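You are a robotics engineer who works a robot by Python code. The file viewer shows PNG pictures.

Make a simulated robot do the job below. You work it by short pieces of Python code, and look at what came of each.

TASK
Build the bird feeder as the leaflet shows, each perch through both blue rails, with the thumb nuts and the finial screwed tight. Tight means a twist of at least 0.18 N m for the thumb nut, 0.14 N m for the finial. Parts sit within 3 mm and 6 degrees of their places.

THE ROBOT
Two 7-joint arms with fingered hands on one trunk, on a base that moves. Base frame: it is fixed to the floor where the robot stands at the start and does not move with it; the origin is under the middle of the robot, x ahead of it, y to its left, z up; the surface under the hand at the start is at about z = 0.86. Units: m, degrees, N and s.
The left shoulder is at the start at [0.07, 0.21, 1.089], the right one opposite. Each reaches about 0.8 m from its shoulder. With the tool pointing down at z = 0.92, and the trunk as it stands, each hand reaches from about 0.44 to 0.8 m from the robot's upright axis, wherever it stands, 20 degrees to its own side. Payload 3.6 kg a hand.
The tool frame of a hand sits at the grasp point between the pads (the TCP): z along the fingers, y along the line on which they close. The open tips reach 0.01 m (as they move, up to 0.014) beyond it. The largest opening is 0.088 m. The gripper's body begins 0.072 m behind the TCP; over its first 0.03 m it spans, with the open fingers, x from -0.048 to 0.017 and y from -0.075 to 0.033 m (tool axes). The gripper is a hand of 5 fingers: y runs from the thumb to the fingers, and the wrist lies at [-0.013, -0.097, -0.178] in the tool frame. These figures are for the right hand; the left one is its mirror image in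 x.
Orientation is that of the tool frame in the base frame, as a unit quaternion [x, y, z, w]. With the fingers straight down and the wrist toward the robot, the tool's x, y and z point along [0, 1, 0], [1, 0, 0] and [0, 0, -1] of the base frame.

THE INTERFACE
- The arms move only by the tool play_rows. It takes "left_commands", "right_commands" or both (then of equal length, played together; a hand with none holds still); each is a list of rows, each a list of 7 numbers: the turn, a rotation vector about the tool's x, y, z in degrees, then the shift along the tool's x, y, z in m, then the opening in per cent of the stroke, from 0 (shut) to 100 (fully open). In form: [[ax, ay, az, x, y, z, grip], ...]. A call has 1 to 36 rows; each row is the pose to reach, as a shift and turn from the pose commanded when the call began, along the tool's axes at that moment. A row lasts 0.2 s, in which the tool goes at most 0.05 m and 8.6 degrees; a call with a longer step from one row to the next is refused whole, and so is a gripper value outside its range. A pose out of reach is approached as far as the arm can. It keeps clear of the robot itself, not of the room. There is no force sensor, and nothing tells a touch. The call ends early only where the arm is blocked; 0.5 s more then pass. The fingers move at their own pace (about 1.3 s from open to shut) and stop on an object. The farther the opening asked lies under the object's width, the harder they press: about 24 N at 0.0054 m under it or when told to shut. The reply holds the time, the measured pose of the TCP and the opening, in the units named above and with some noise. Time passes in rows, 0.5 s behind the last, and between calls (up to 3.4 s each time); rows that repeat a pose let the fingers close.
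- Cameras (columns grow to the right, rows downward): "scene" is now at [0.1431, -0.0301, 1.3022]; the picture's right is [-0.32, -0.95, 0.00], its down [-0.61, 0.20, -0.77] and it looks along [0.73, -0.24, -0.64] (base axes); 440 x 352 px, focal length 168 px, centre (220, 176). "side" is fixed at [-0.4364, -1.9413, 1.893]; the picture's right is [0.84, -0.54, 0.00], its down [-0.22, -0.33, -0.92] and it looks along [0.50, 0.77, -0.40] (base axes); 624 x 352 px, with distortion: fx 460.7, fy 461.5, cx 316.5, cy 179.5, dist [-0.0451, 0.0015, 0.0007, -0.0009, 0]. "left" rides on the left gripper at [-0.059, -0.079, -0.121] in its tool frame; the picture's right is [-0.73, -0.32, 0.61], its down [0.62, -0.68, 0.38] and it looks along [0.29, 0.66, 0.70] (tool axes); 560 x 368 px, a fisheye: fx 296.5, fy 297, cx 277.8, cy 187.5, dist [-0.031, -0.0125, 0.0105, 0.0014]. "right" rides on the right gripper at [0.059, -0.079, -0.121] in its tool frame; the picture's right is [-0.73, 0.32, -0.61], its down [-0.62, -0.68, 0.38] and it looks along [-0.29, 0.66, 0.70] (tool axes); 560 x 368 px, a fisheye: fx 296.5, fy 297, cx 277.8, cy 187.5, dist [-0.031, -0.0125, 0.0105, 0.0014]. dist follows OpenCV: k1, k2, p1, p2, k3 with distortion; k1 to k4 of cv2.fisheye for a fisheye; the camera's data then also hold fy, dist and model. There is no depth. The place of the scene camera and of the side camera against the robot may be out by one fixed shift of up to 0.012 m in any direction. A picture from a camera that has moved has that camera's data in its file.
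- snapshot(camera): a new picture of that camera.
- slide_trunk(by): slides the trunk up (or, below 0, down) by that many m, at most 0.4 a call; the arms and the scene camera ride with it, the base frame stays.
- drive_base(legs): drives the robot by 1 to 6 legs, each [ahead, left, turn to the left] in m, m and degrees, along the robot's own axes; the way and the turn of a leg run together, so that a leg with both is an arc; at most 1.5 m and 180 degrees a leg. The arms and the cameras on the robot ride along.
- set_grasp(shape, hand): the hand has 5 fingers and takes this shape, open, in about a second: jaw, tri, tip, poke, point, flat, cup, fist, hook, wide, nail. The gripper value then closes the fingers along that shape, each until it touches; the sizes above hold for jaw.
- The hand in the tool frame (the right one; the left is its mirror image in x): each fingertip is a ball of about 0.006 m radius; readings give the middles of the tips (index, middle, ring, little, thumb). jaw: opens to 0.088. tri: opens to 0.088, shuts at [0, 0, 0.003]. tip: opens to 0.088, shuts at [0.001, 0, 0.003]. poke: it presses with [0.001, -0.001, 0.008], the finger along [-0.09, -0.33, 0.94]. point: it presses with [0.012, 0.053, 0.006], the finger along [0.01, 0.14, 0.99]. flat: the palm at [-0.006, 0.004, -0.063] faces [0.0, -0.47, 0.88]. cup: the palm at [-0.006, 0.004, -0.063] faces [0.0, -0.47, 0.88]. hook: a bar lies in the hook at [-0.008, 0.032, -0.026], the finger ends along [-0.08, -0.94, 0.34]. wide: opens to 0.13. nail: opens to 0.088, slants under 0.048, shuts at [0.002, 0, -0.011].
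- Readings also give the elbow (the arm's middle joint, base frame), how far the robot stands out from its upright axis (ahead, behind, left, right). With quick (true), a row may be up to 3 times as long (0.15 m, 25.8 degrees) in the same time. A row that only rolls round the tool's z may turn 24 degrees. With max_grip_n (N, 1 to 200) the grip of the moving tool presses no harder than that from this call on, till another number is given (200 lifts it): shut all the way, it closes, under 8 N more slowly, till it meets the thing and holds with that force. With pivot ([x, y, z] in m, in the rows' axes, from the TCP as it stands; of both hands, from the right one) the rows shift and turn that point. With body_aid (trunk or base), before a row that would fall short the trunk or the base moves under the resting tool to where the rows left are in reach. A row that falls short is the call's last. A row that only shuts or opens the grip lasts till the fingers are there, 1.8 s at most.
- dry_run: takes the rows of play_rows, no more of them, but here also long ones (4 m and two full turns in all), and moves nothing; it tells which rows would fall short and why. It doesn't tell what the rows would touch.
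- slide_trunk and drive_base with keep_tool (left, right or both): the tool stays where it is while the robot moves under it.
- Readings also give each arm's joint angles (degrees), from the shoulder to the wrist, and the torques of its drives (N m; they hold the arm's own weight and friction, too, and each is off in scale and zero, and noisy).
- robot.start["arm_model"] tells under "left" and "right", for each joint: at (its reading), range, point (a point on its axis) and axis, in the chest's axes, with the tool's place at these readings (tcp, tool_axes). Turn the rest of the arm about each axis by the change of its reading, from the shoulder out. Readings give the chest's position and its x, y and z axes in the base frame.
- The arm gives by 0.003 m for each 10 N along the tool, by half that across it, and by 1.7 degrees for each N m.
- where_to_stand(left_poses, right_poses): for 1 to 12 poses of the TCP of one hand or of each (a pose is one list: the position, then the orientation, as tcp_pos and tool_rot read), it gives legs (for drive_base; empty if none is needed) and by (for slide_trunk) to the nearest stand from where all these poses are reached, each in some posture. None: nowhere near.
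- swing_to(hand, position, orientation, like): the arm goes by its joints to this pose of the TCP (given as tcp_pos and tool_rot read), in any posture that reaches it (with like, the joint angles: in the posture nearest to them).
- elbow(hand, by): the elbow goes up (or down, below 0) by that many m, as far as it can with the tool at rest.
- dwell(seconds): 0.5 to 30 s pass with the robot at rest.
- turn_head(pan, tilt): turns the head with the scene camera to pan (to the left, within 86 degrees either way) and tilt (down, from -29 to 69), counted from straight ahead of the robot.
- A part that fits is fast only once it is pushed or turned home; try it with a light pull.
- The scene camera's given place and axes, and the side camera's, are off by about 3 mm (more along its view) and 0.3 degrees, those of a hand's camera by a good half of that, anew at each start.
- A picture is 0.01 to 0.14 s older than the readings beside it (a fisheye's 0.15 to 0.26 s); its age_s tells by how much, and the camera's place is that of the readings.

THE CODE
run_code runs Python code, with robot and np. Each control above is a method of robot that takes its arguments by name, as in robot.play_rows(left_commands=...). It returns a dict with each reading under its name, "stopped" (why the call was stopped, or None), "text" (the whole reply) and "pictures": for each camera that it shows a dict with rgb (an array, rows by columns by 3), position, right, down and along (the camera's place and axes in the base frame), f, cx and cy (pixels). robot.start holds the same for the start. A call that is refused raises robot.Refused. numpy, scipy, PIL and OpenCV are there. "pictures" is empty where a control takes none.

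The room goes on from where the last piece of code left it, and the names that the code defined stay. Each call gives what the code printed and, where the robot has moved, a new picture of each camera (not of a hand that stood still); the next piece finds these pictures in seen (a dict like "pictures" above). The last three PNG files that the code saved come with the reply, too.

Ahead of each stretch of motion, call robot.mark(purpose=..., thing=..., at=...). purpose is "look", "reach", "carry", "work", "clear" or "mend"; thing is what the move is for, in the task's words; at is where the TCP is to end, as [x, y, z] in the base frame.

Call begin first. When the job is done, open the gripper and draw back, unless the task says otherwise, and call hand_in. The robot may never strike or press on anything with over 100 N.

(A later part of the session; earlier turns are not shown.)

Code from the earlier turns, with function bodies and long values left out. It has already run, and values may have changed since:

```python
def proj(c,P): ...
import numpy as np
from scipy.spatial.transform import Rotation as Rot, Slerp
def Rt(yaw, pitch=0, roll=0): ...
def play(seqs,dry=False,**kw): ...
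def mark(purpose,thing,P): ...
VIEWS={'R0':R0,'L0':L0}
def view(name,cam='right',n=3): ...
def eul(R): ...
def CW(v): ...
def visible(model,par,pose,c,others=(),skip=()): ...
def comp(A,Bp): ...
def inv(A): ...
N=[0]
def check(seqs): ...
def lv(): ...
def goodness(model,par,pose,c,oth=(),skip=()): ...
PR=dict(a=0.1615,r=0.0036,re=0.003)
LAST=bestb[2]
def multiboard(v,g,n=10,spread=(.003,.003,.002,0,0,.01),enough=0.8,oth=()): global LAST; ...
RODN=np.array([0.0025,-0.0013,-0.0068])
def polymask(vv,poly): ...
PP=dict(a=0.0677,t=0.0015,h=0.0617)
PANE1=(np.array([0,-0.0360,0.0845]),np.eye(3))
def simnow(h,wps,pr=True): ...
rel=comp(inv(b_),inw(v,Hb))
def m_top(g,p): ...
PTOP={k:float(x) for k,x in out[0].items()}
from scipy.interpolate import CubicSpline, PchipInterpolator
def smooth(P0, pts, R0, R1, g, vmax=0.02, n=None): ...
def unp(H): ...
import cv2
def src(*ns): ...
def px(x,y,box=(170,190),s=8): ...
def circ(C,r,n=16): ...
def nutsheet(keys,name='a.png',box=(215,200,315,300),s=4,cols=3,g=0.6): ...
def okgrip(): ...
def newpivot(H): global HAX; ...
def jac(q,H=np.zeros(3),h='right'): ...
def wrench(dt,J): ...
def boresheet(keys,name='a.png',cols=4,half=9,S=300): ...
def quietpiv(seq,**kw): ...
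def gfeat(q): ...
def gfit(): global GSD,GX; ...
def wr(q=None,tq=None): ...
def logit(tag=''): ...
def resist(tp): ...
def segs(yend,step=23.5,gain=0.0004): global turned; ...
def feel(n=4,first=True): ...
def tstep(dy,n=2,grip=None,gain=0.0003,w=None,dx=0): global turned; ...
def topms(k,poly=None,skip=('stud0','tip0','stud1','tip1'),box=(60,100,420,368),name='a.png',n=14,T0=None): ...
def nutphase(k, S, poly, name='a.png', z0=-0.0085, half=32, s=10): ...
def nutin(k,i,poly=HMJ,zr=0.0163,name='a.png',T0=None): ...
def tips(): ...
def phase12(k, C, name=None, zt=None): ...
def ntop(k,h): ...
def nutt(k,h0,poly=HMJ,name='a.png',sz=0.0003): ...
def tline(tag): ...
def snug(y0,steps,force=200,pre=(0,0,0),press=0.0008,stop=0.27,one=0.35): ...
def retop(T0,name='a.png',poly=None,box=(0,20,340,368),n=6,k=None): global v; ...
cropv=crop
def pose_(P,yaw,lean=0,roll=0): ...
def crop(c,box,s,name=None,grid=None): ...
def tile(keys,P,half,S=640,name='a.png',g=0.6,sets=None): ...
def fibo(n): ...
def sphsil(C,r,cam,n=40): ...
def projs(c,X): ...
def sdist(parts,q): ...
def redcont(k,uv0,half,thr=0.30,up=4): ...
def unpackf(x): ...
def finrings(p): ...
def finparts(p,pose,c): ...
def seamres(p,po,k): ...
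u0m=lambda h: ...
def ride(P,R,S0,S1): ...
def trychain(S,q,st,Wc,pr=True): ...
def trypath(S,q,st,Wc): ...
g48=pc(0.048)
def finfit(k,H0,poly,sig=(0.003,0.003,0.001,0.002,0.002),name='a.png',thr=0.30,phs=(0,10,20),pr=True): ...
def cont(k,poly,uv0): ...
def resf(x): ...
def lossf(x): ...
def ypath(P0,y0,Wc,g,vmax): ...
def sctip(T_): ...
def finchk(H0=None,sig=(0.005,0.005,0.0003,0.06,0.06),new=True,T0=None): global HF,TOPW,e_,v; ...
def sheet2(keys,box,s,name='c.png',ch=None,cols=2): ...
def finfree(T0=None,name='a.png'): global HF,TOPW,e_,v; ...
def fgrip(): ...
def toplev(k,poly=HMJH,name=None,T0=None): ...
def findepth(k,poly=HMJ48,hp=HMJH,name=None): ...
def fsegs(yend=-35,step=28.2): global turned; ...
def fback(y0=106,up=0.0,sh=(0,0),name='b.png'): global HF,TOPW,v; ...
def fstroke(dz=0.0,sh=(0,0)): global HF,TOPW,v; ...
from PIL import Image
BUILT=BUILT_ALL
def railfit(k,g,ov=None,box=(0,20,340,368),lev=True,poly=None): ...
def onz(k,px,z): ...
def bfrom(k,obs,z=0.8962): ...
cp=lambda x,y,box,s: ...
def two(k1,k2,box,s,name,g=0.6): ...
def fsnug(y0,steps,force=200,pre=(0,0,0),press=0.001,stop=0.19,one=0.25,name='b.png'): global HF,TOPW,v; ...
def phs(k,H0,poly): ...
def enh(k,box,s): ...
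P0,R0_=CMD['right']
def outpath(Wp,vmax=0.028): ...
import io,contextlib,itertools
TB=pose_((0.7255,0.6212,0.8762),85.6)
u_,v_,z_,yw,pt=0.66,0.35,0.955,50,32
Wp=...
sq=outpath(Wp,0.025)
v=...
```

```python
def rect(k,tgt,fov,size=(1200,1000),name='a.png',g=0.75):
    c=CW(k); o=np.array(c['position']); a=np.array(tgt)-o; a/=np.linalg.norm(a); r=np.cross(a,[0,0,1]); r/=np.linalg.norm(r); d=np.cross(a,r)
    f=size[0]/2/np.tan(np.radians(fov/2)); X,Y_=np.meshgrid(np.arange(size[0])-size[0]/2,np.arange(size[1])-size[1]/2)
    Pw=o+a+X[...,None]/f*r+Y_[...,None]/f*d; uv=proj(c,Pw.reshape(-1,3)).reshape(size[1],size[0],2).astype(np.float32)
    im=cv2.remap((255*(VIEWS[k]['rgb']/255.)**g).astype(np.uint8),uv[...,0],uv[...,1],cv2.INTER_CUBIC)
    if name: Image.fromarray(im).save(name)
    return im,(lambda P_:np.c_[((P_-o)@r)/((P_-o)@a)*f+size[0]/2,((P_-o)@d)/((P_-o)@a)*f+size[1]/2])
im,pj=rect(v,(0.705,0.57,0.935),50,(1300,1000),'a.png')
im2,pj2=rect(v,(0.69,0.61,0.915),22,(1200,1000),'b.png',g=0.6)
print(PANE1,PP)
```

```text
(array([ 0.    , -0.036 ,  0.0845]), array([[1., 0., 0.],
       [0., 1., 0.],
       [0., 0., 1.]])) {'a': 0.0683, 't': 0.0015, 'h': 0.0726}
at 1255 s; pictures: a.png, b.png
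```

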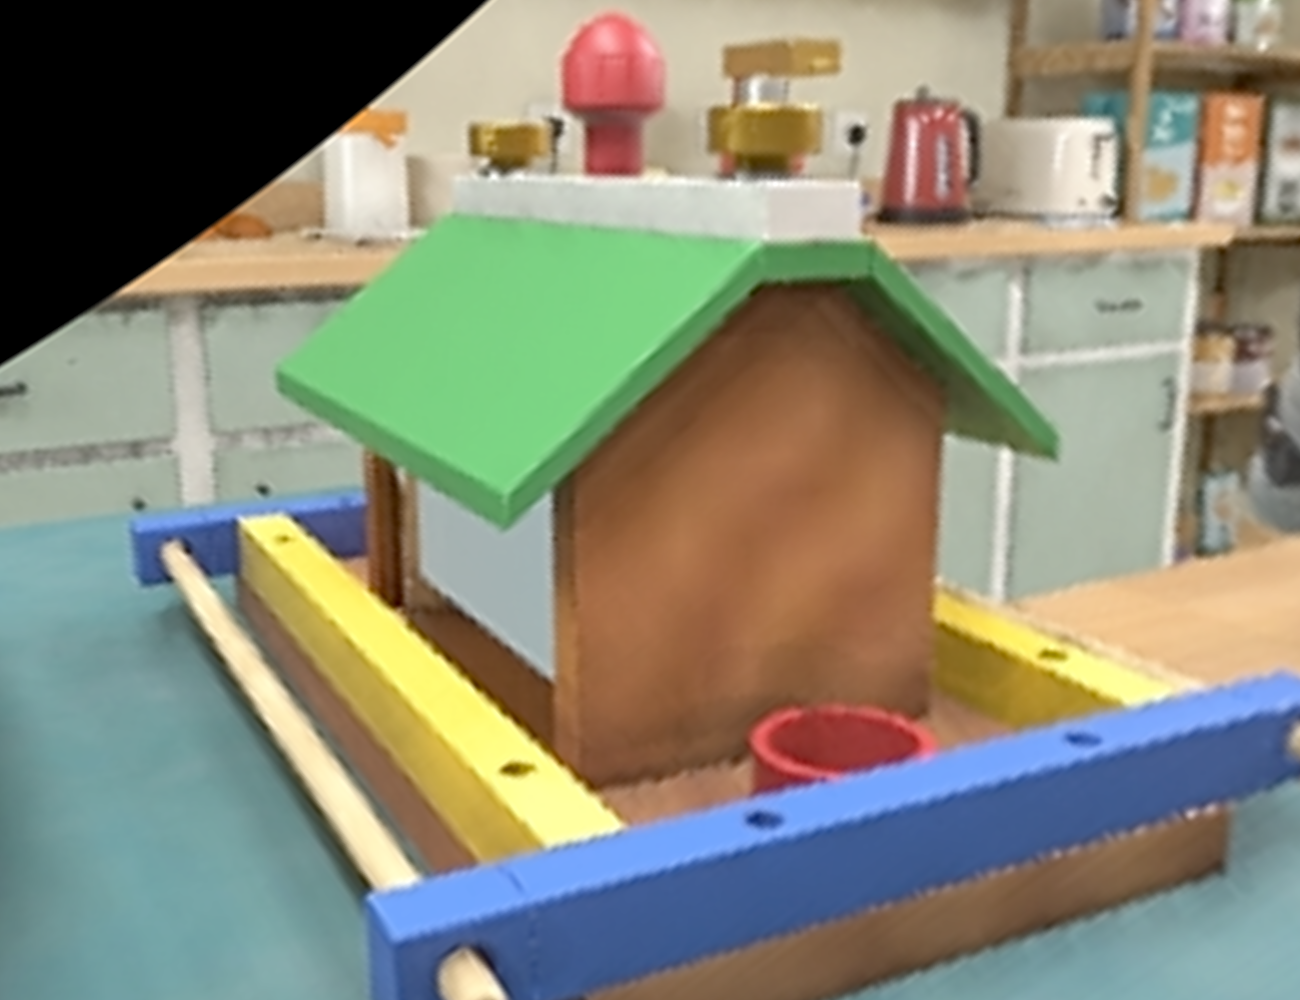

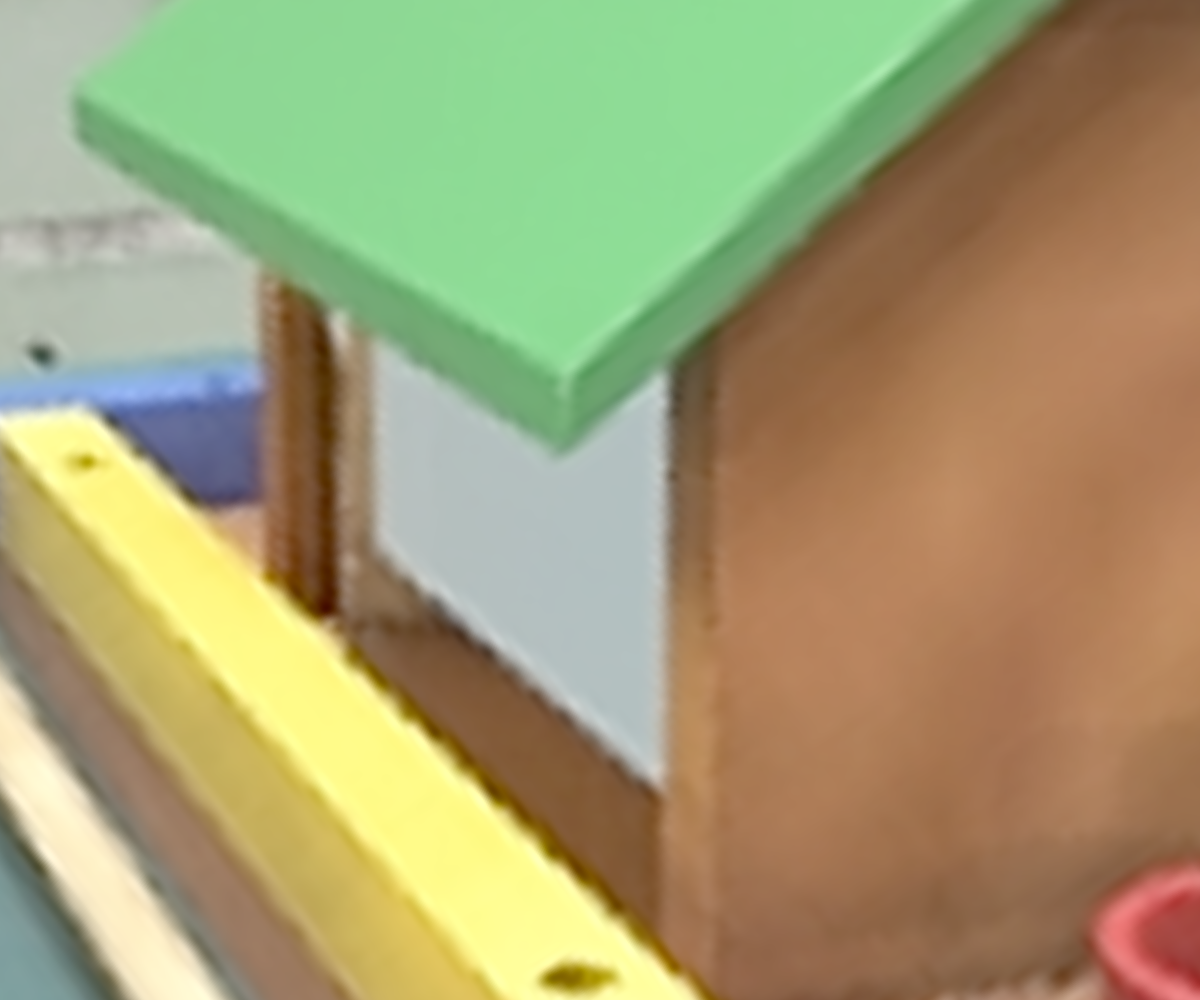

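```python
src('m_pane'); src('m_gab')
HMV=[(560,100),(560,368),(205,368),(210,320),(240,290),(290,255),(300,215),(272,185),(280,160),(345,122),(400,122)]
polymask(v,HMV)
def fitall(k,g):
    c=CW(k); TOPL=(np.array([0,0,0.1241]),np.eye(3)); parts=BUILT[:4]+[BUILT[5],BUILT[6],BUILT[7],(m_top,PTOP,TOPL)]
    return parts
b=multiboard(v,TB,n=8,enough=0.9)
for it in LAST: print(it[0].__name__,np.round(comp(inv(b),it[2])[0]*1000,1),'good %.2f'%goodness(*it),visible(*it)[2].sum())
TTf=retop([pose_((0.7243,0.6216,1.0005),85.4)],k=v,poly=HMV,n=5,name=None)
rel=comp(inv(b),TTf); print('top in board',np.round(rel[0]*1000,1),np.round(eul(rel[1]),2))
```

```text
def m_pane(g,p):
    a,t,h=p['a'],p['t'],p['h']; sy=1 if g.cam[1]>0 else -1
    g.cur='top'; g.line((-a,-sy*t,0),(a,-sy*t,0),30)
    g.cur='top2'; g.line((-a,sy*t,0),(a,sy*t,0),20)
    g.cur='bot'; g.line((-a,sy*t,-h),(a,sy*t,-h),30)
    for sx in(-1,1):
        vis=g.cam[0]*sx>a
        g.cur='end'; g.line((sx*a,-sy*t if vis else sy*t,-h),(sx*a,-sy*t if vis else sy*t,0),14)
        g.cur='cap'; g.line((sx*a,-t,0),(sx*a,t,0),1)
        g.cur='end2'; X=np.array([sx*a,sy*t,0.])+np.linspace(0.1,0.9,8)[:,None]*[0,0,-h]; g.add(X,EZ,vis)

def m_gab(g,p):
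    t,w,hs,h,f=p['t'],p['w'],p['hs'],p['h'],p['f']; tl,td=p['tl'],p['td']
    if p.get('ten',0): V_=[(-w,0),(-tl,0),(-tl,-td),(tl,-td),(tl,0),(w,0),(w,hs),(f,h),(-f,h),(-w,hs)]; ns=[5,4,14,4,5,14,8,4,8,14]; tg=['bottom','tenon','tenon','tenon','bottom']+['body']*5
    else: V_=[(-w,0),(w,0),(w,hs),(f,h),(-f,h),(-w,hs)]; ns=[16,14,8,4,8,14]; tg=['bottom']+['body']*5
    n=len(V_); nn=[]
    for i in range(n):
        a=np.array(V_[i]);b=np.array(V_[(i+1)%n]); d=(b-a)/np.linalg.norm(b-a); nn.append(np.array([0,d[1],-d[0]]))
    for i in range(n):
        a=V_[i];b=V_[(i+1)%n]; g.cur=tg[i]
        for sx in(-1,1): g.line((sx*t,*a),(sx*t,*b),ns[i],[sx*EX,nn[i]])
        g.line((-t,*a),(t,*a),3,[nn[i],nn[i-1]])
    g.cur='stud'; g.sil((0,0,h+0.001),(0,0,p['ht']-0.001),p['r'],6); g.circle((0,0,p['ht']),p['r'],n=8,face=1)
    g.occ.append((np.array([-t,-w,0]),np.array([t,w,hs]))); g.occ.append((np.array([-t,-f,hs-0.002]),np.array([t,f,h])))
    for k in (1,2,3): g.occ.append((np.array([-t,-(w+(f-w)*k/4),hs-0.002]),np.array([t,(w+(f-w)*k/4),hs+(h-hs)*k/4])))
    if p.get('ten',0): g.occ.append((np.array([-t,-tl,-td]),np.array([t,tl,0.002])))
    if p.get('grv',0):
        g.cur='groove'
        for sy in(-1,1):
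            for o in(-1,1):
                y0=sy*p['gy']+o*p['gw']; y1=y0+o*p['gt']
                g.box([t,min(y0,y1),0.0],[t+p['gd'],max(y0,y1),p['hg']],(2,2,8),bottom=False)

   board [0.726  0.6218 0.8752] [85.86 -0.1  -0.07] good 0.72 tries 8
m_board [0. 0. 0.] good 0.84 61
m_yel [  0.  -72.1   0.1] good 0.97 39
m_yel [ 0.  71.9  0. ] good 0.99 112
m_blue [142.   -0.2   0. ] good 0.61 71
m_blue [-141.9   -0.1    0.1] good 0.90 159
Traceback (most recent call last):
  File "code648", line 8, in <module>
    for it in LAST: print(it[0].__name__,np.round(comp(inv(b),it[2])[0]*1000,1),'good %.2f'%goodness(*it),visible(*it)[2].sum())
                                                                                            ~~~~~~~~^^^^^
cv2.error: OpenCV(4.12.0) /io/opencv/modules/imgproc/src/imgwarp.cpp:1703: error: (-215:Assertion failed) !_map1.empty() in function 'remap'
at 1255 s; pictures: none, as the robot has not moved
```

```python
for it in LAST:
    nv=visible(*it)[2].sum()
    print(it[0].__name__,np.round(comp(inv(b),it[2])[0]*1000,1),'good %.2f'%(goodness(*it) if nv>3 else -1),nv)
TTf=retop([pose_((0.7243,0.6216,1.0005),85.4)],k=v,poly=HMV,n=5,name=None)
rel=comp(inv(b),TTf); print('top in board',np.round(rel[0]*1000,1),np.round(eul(rel[1]),2))
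def draw(im,pj,pts,col):
    for q_ in pj(np.array(pts)): cv2.circle(im,(int(q_[0]*8),int(q_[1]*8)),14,col,-1,cv2.LINE_AA,3)
def seg(a,b_,n=20): return np.array(a)+np.linspace(0,1,n)[:,None]*(np.array(b_)-np.array(a))
def Wb(X): return np.array(X)@b[1].T+b[0]
for tgt,fov,name,g_ in (((0.705,0.57,0.93),52,'a.png',0.75),((0.69,0.61,0.915),22,'b.png',0.6)):
    im,pj=rect(v,tgt,fov,(1250,1050),None,g=g_); im=im.copy()
    zb=0.0845-0.0726
    draw(im,pj,Wb(np.vstack([seg((-0.0683,0.0375,zb),(0.0683,0.0375,zb),30)])),(255,0,0))
    for x_,y_ in ((0.069,0.05),(0.081,0.05),(0.069,0.0424),(0.0621,0.0424),(0.0621,0.0385),(-0.081,0.05),(-0.069,0.05),(-0.081,-0.05)):
        draw(im,pj,Wb(seg((x_,y_,0),(x_,y_,0.08),12)),(0,255,255) if y_ in (0.05,-0.05) else (0,0,255))
    draw(im,pj,Wb(seg((-0.081,0.05,0),(-0.081,-0.05,0),12)),(0,255,255))
    t_=np.arange(20)*np.pi/10; draw(im,pj,Wb(np.c_[-0.112+0.01985*np.cos(t_),0.01985*np.sin(t_),0*t_+0.0288-0.0125]),(255,255,255))
    Image.fromarray(im).save(name)
```

```text
m_board [0. 0. 0.] good 0.84 61
m_yel [  0.  -72.1   0.1] good 0.97 39
m_yel [ 0.  71.9  0. ] good 0.99 112
m_blue [142.   -0.2   0. ] good 0.61 71
m_blue [-141.9   -0.1    0.1] good 0.90 159
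m_cupS [112.    0.  -12.5] good -1.00 0
m_cupS [-112.     0.   -12.5] good 1.00 32
m_gab [-74.8   0.1  -1.4] good 0.67 89
m_gab [75.   0.1 -1.3] good 0.24 144
v337 good 0.83 [0.7258 0.623  0.9994] yaw 85.6 lean 0.4 roll 0.1 stud0 [0.7193 0.548  1.023 ] stud1 [0.7316 0.6983 1.0233]
top in board [  1.4   0.2 124.2] [-0.21 -0.02 -0.34]
at 1255 s; pictures: a.png, b.png
```

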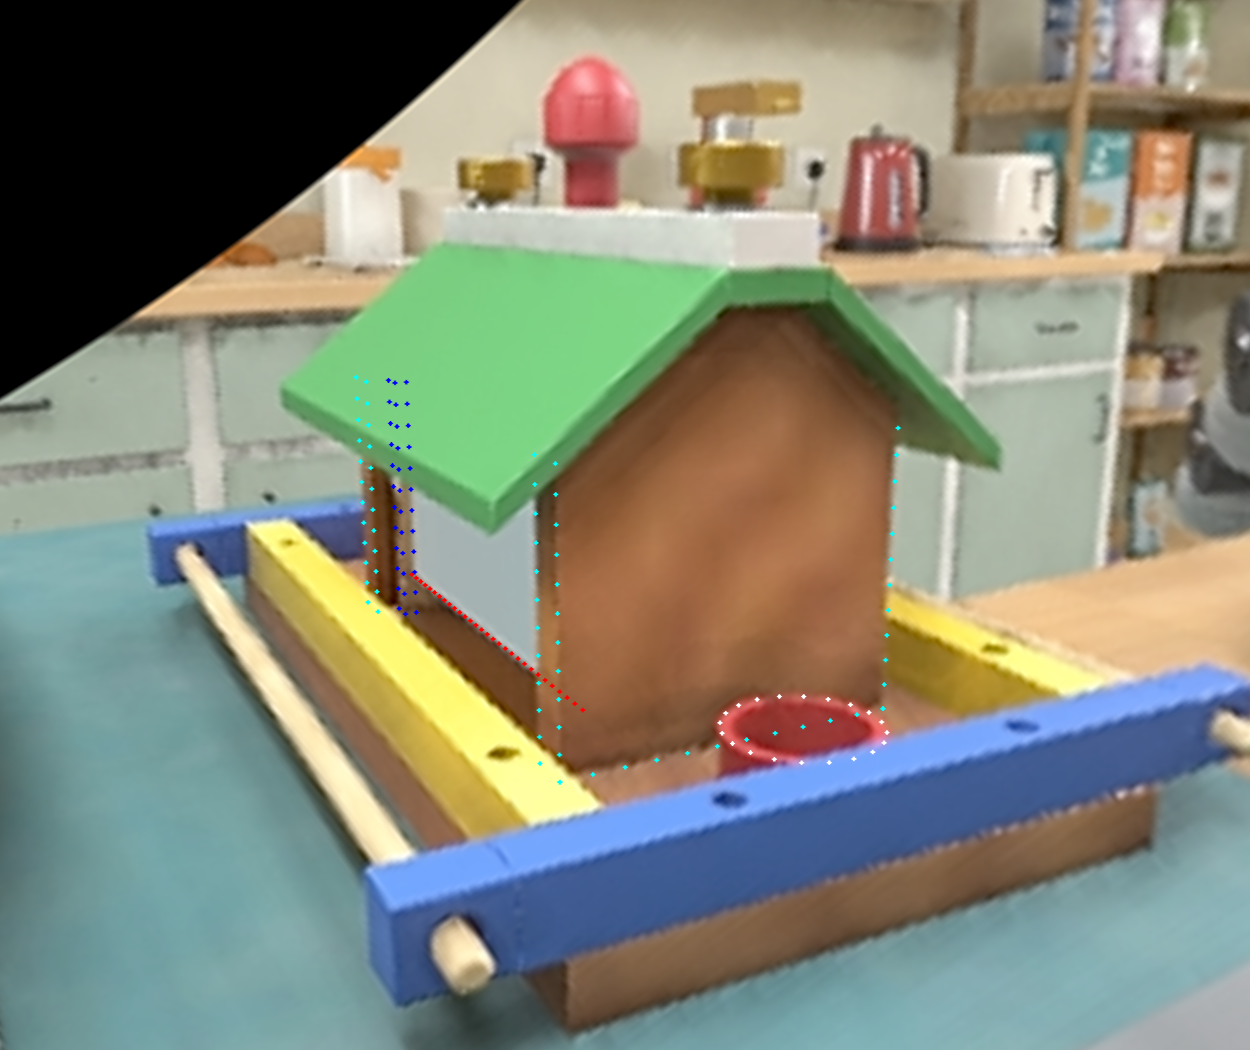

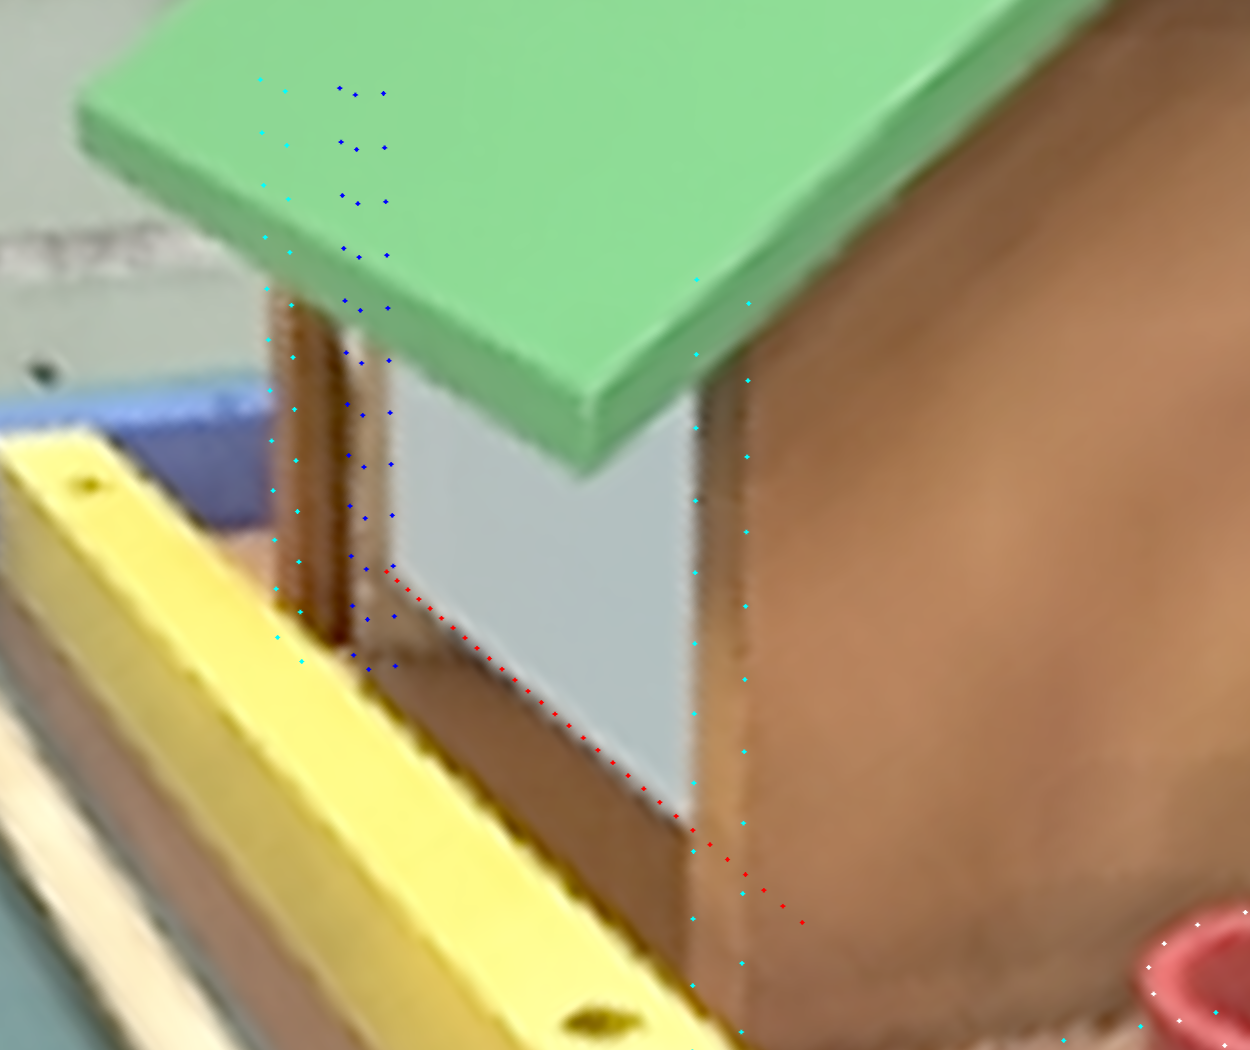

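```python
print(RODN, PR if not isinstance(PR,np.ndarray) else PR.shape)
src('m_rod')
def rodov(k,bo,sy,sx,name=None,fov=12,size=(600,500)):
    W_=lambda X:np.array(X)@bo[1].T+bo[0]
    im,pj=rect(k,W_([sx*0.152,sy*0.1022,0.009]),fov,size,None,g=0.8); im=im.copy(); t_=np.arange(12)*np.pi/6
    for x_,col in ((0.150,(255,255,255)),(0.160,(255,0,0)),(0.170,(0,255,0))):
        draw(im,pj,W_(np.c_[0*t_+sx*x_,sy*0.1022+0.004*np.cos(t_),0.0092+0.004*np.sin(t_)]),col)
    for x_ in (0.134,0.150):
        draw(im,pj,W_(seg((sx*x_,sy*0.09,0.02),(sx*x_,sy*0.114,0.02),7)),(0,0,0))
    return im
b336=pose_((0.726,0.621,0.8762),86.1); b329=pose_((0.7225,0.614,0.8762),86.0); b332=pose_((0.7164,0.6041,0.8762),86.2)
ims=[rodov(v,b,1,-1,fov=14),rodov(v,b,-1,-1),rodov('v332',b332,1,1),rodov('v336',b336,-1,1)]
Image.fromarray(np.vstack([np.hstack(ims[:2]),np.hstack(ims[2:])])).save('a.png')
```

```text
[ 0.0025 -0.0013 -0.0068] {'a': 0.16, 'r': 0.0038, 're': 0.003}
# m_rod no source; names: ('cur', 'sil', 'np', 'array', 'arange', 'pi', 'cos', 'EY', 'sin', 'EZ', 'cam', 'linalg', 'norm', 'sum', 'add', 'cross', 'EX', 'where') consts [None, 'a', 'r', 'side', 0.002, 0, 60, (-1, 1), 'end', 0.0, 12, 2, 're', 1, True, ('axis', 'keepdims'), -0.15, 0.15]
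at 1255 s; pictures: a.png
```

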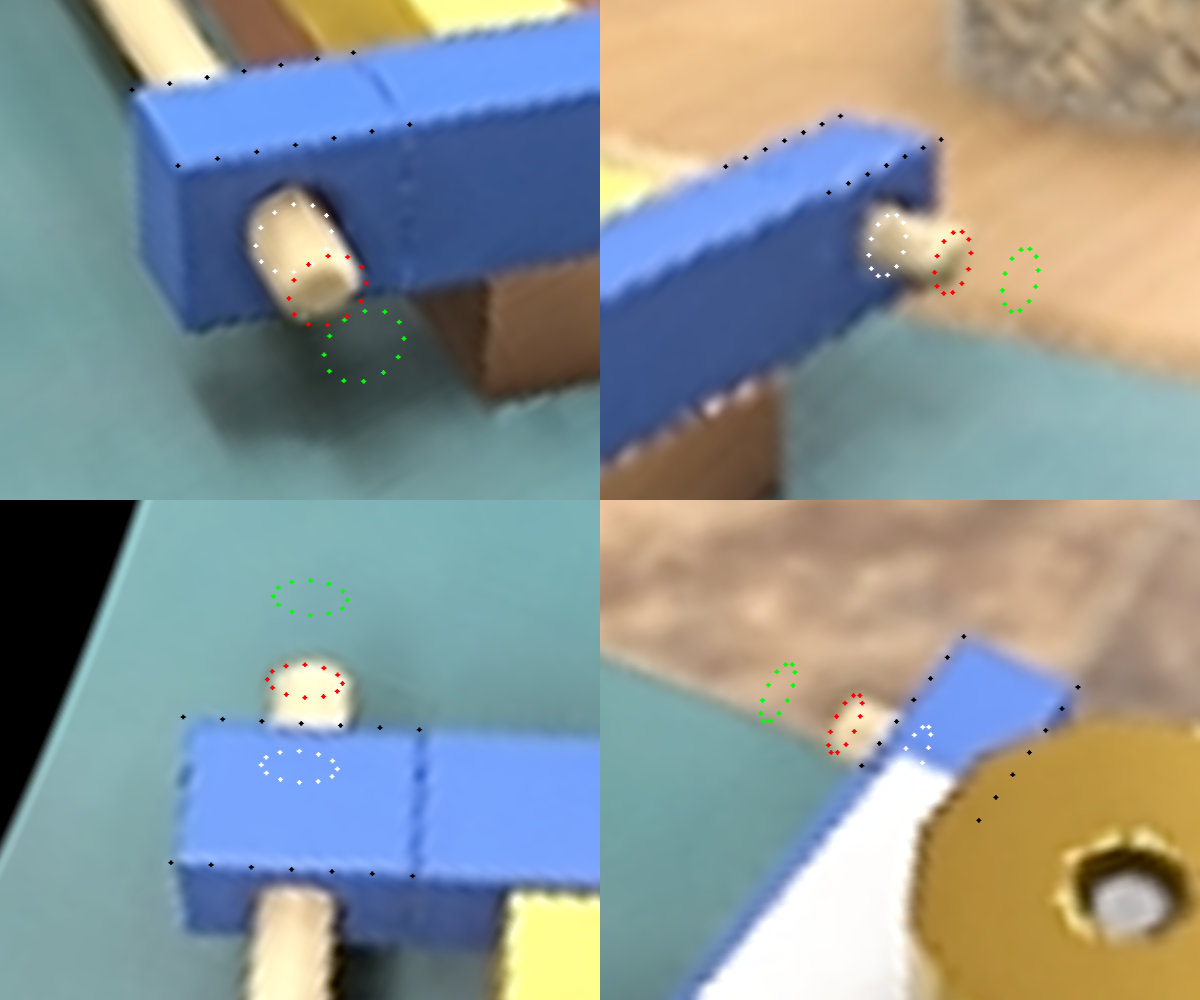

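```python
view('sc338','scene',16); view('sd338','side',16)
out=[]
for k,fov,sz in (('sc338',28,(1200,800)),):
    im,pj=rect(k,(0.7258,0.622,0.93),fov,sz,None,g=0.75); im=im.copy(); t_=np.arange(16)*np.pi/8
    for sx in (-1,1): draw(im,pj,Wb(np.c_[sx*0.112+0.01985*np.cos(t_),0.01985*np.sin(t_),0*t_+0.0163]),(255,255,255))
    draw(im,pj,Wb(np.vstack([seg((sx*0.15,-0.114,0.02),(sx*0.15,0.114,0.02),12) for sx in (-1,1)])),(0,0,0))
    Image.fromarray(im).save('a.png')
cropv('sd338',(305,138,375,205),15,'b.png')
c=CW('sd338'); print(proj(c,Wb([(-0.081,-0.05,0.03),(-0.062,-0.0375,0.03),(0.062,-0.0375,0.03),(0.081,-0.05,0.03),(-0.081,-0.05,0.0),(0.062,-0.0375,0.012),(0.062,-0.0375,0.07),(-0.0978,-0.072,0.07),(0.0978,-0.072,0.07)])))
cropv('v334',(20,110,140,260),7,'c.png')
```

```text
[[344.87359149 179.01256682]
 [343.17408302 177.45844083]
 [346.78493272 169.03870122]
 [349.47094886 167.9880432 ]
 [344.7465362  184.08685073]
 [346.70768232 171.96438818]
 [346.95758991 162.48019234]
 [348.6103242  173.69759434]
 [353.92055952 160.71665813]]
at 1255 s; pictures: a.png, b.png, c.png
```

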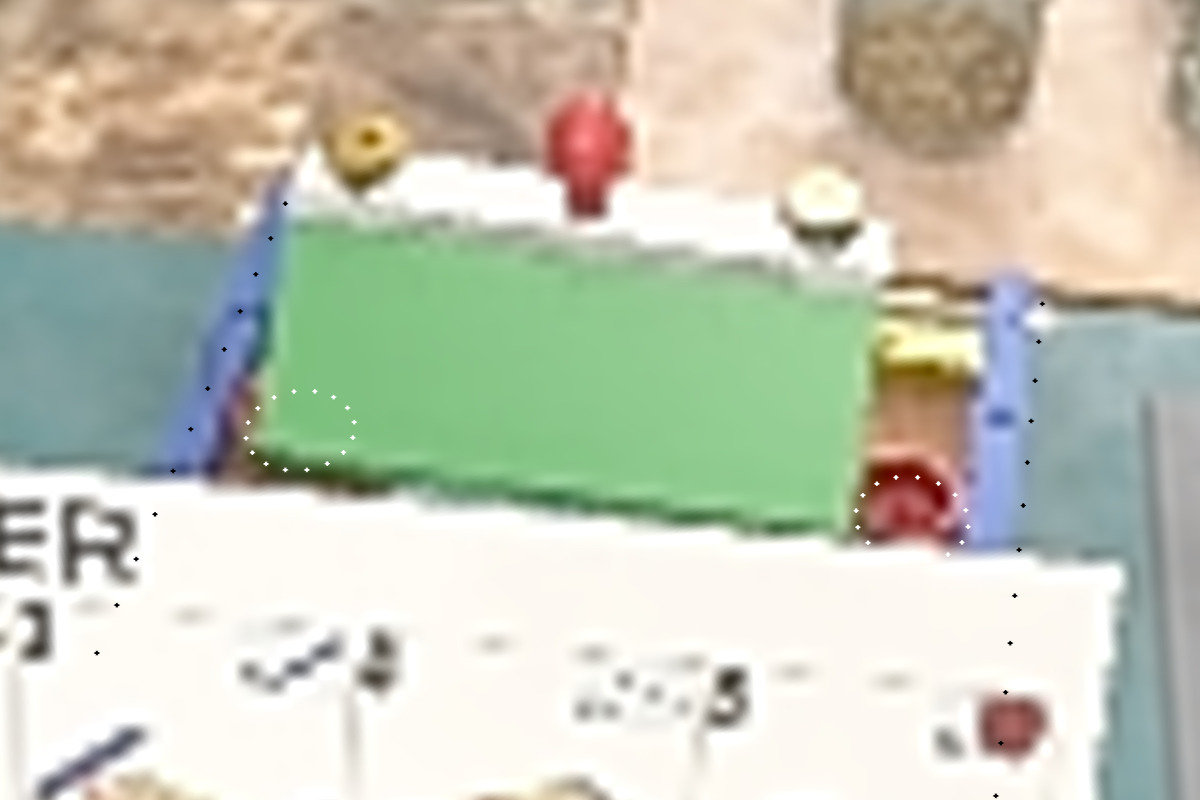

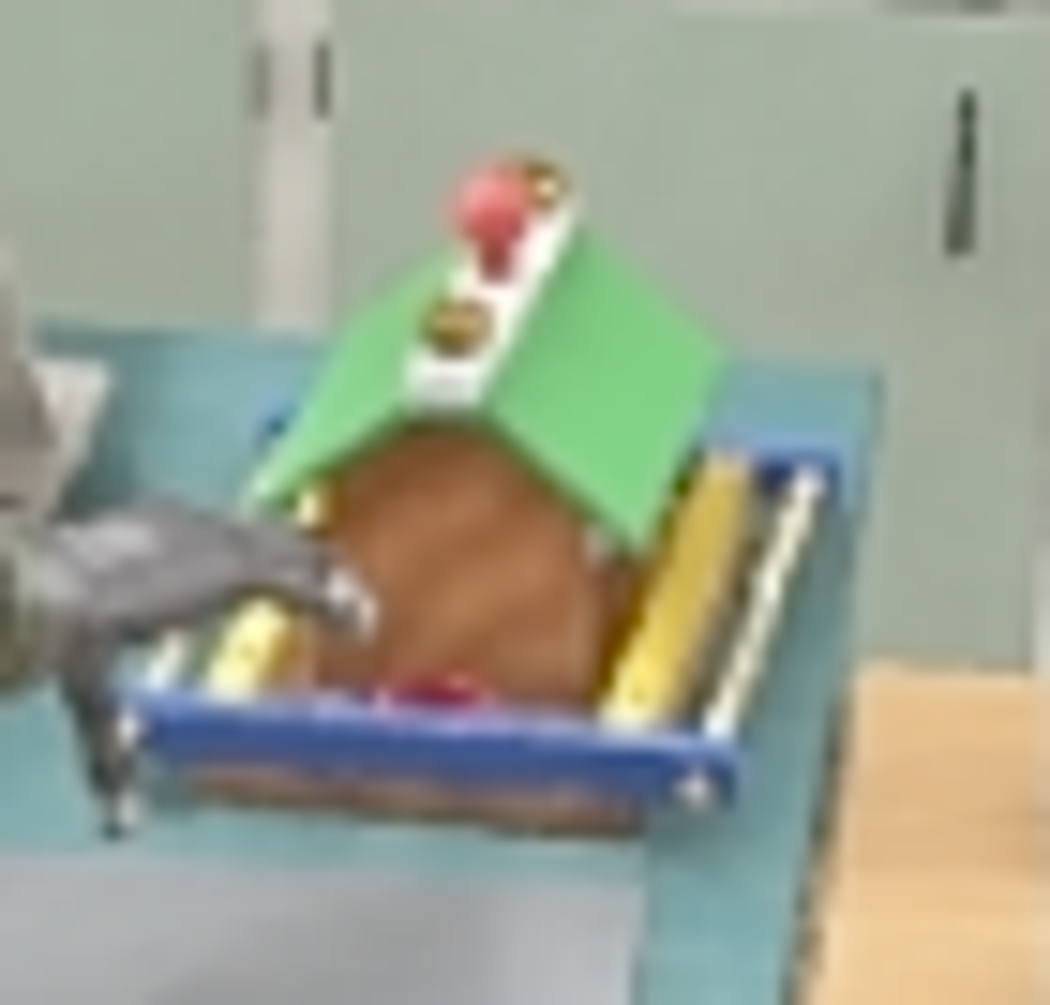

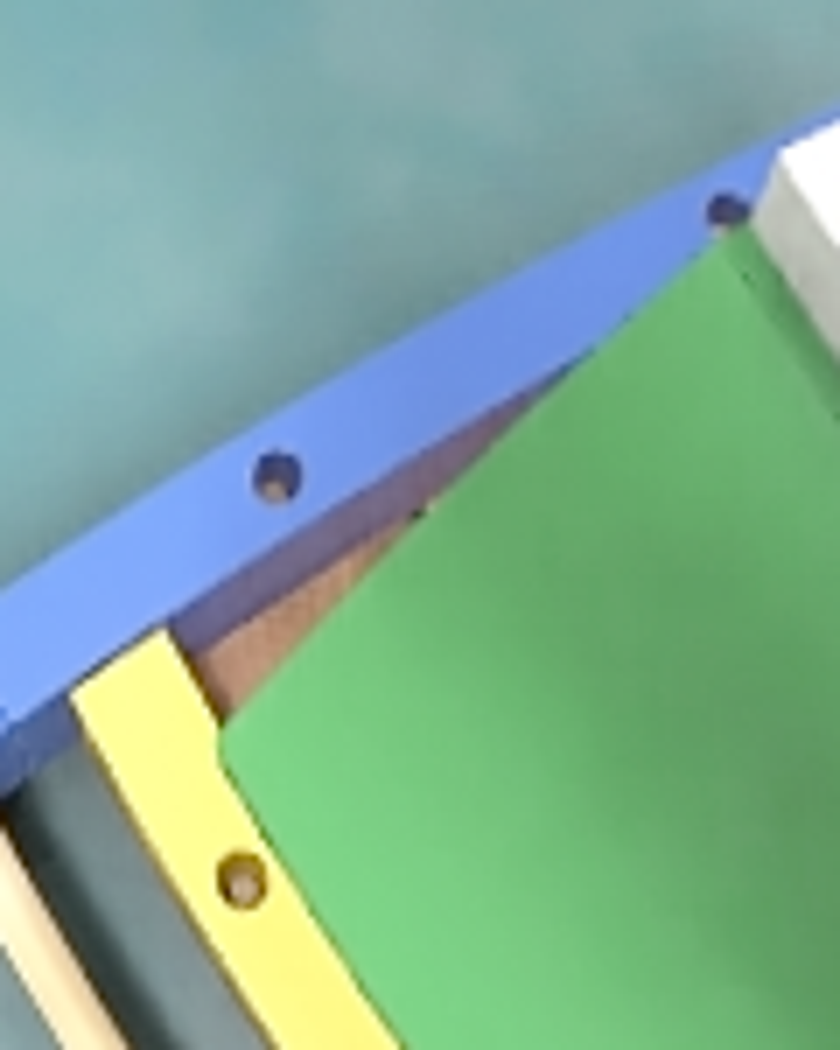

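Request:
hand_in()

```text
Handed in.
```

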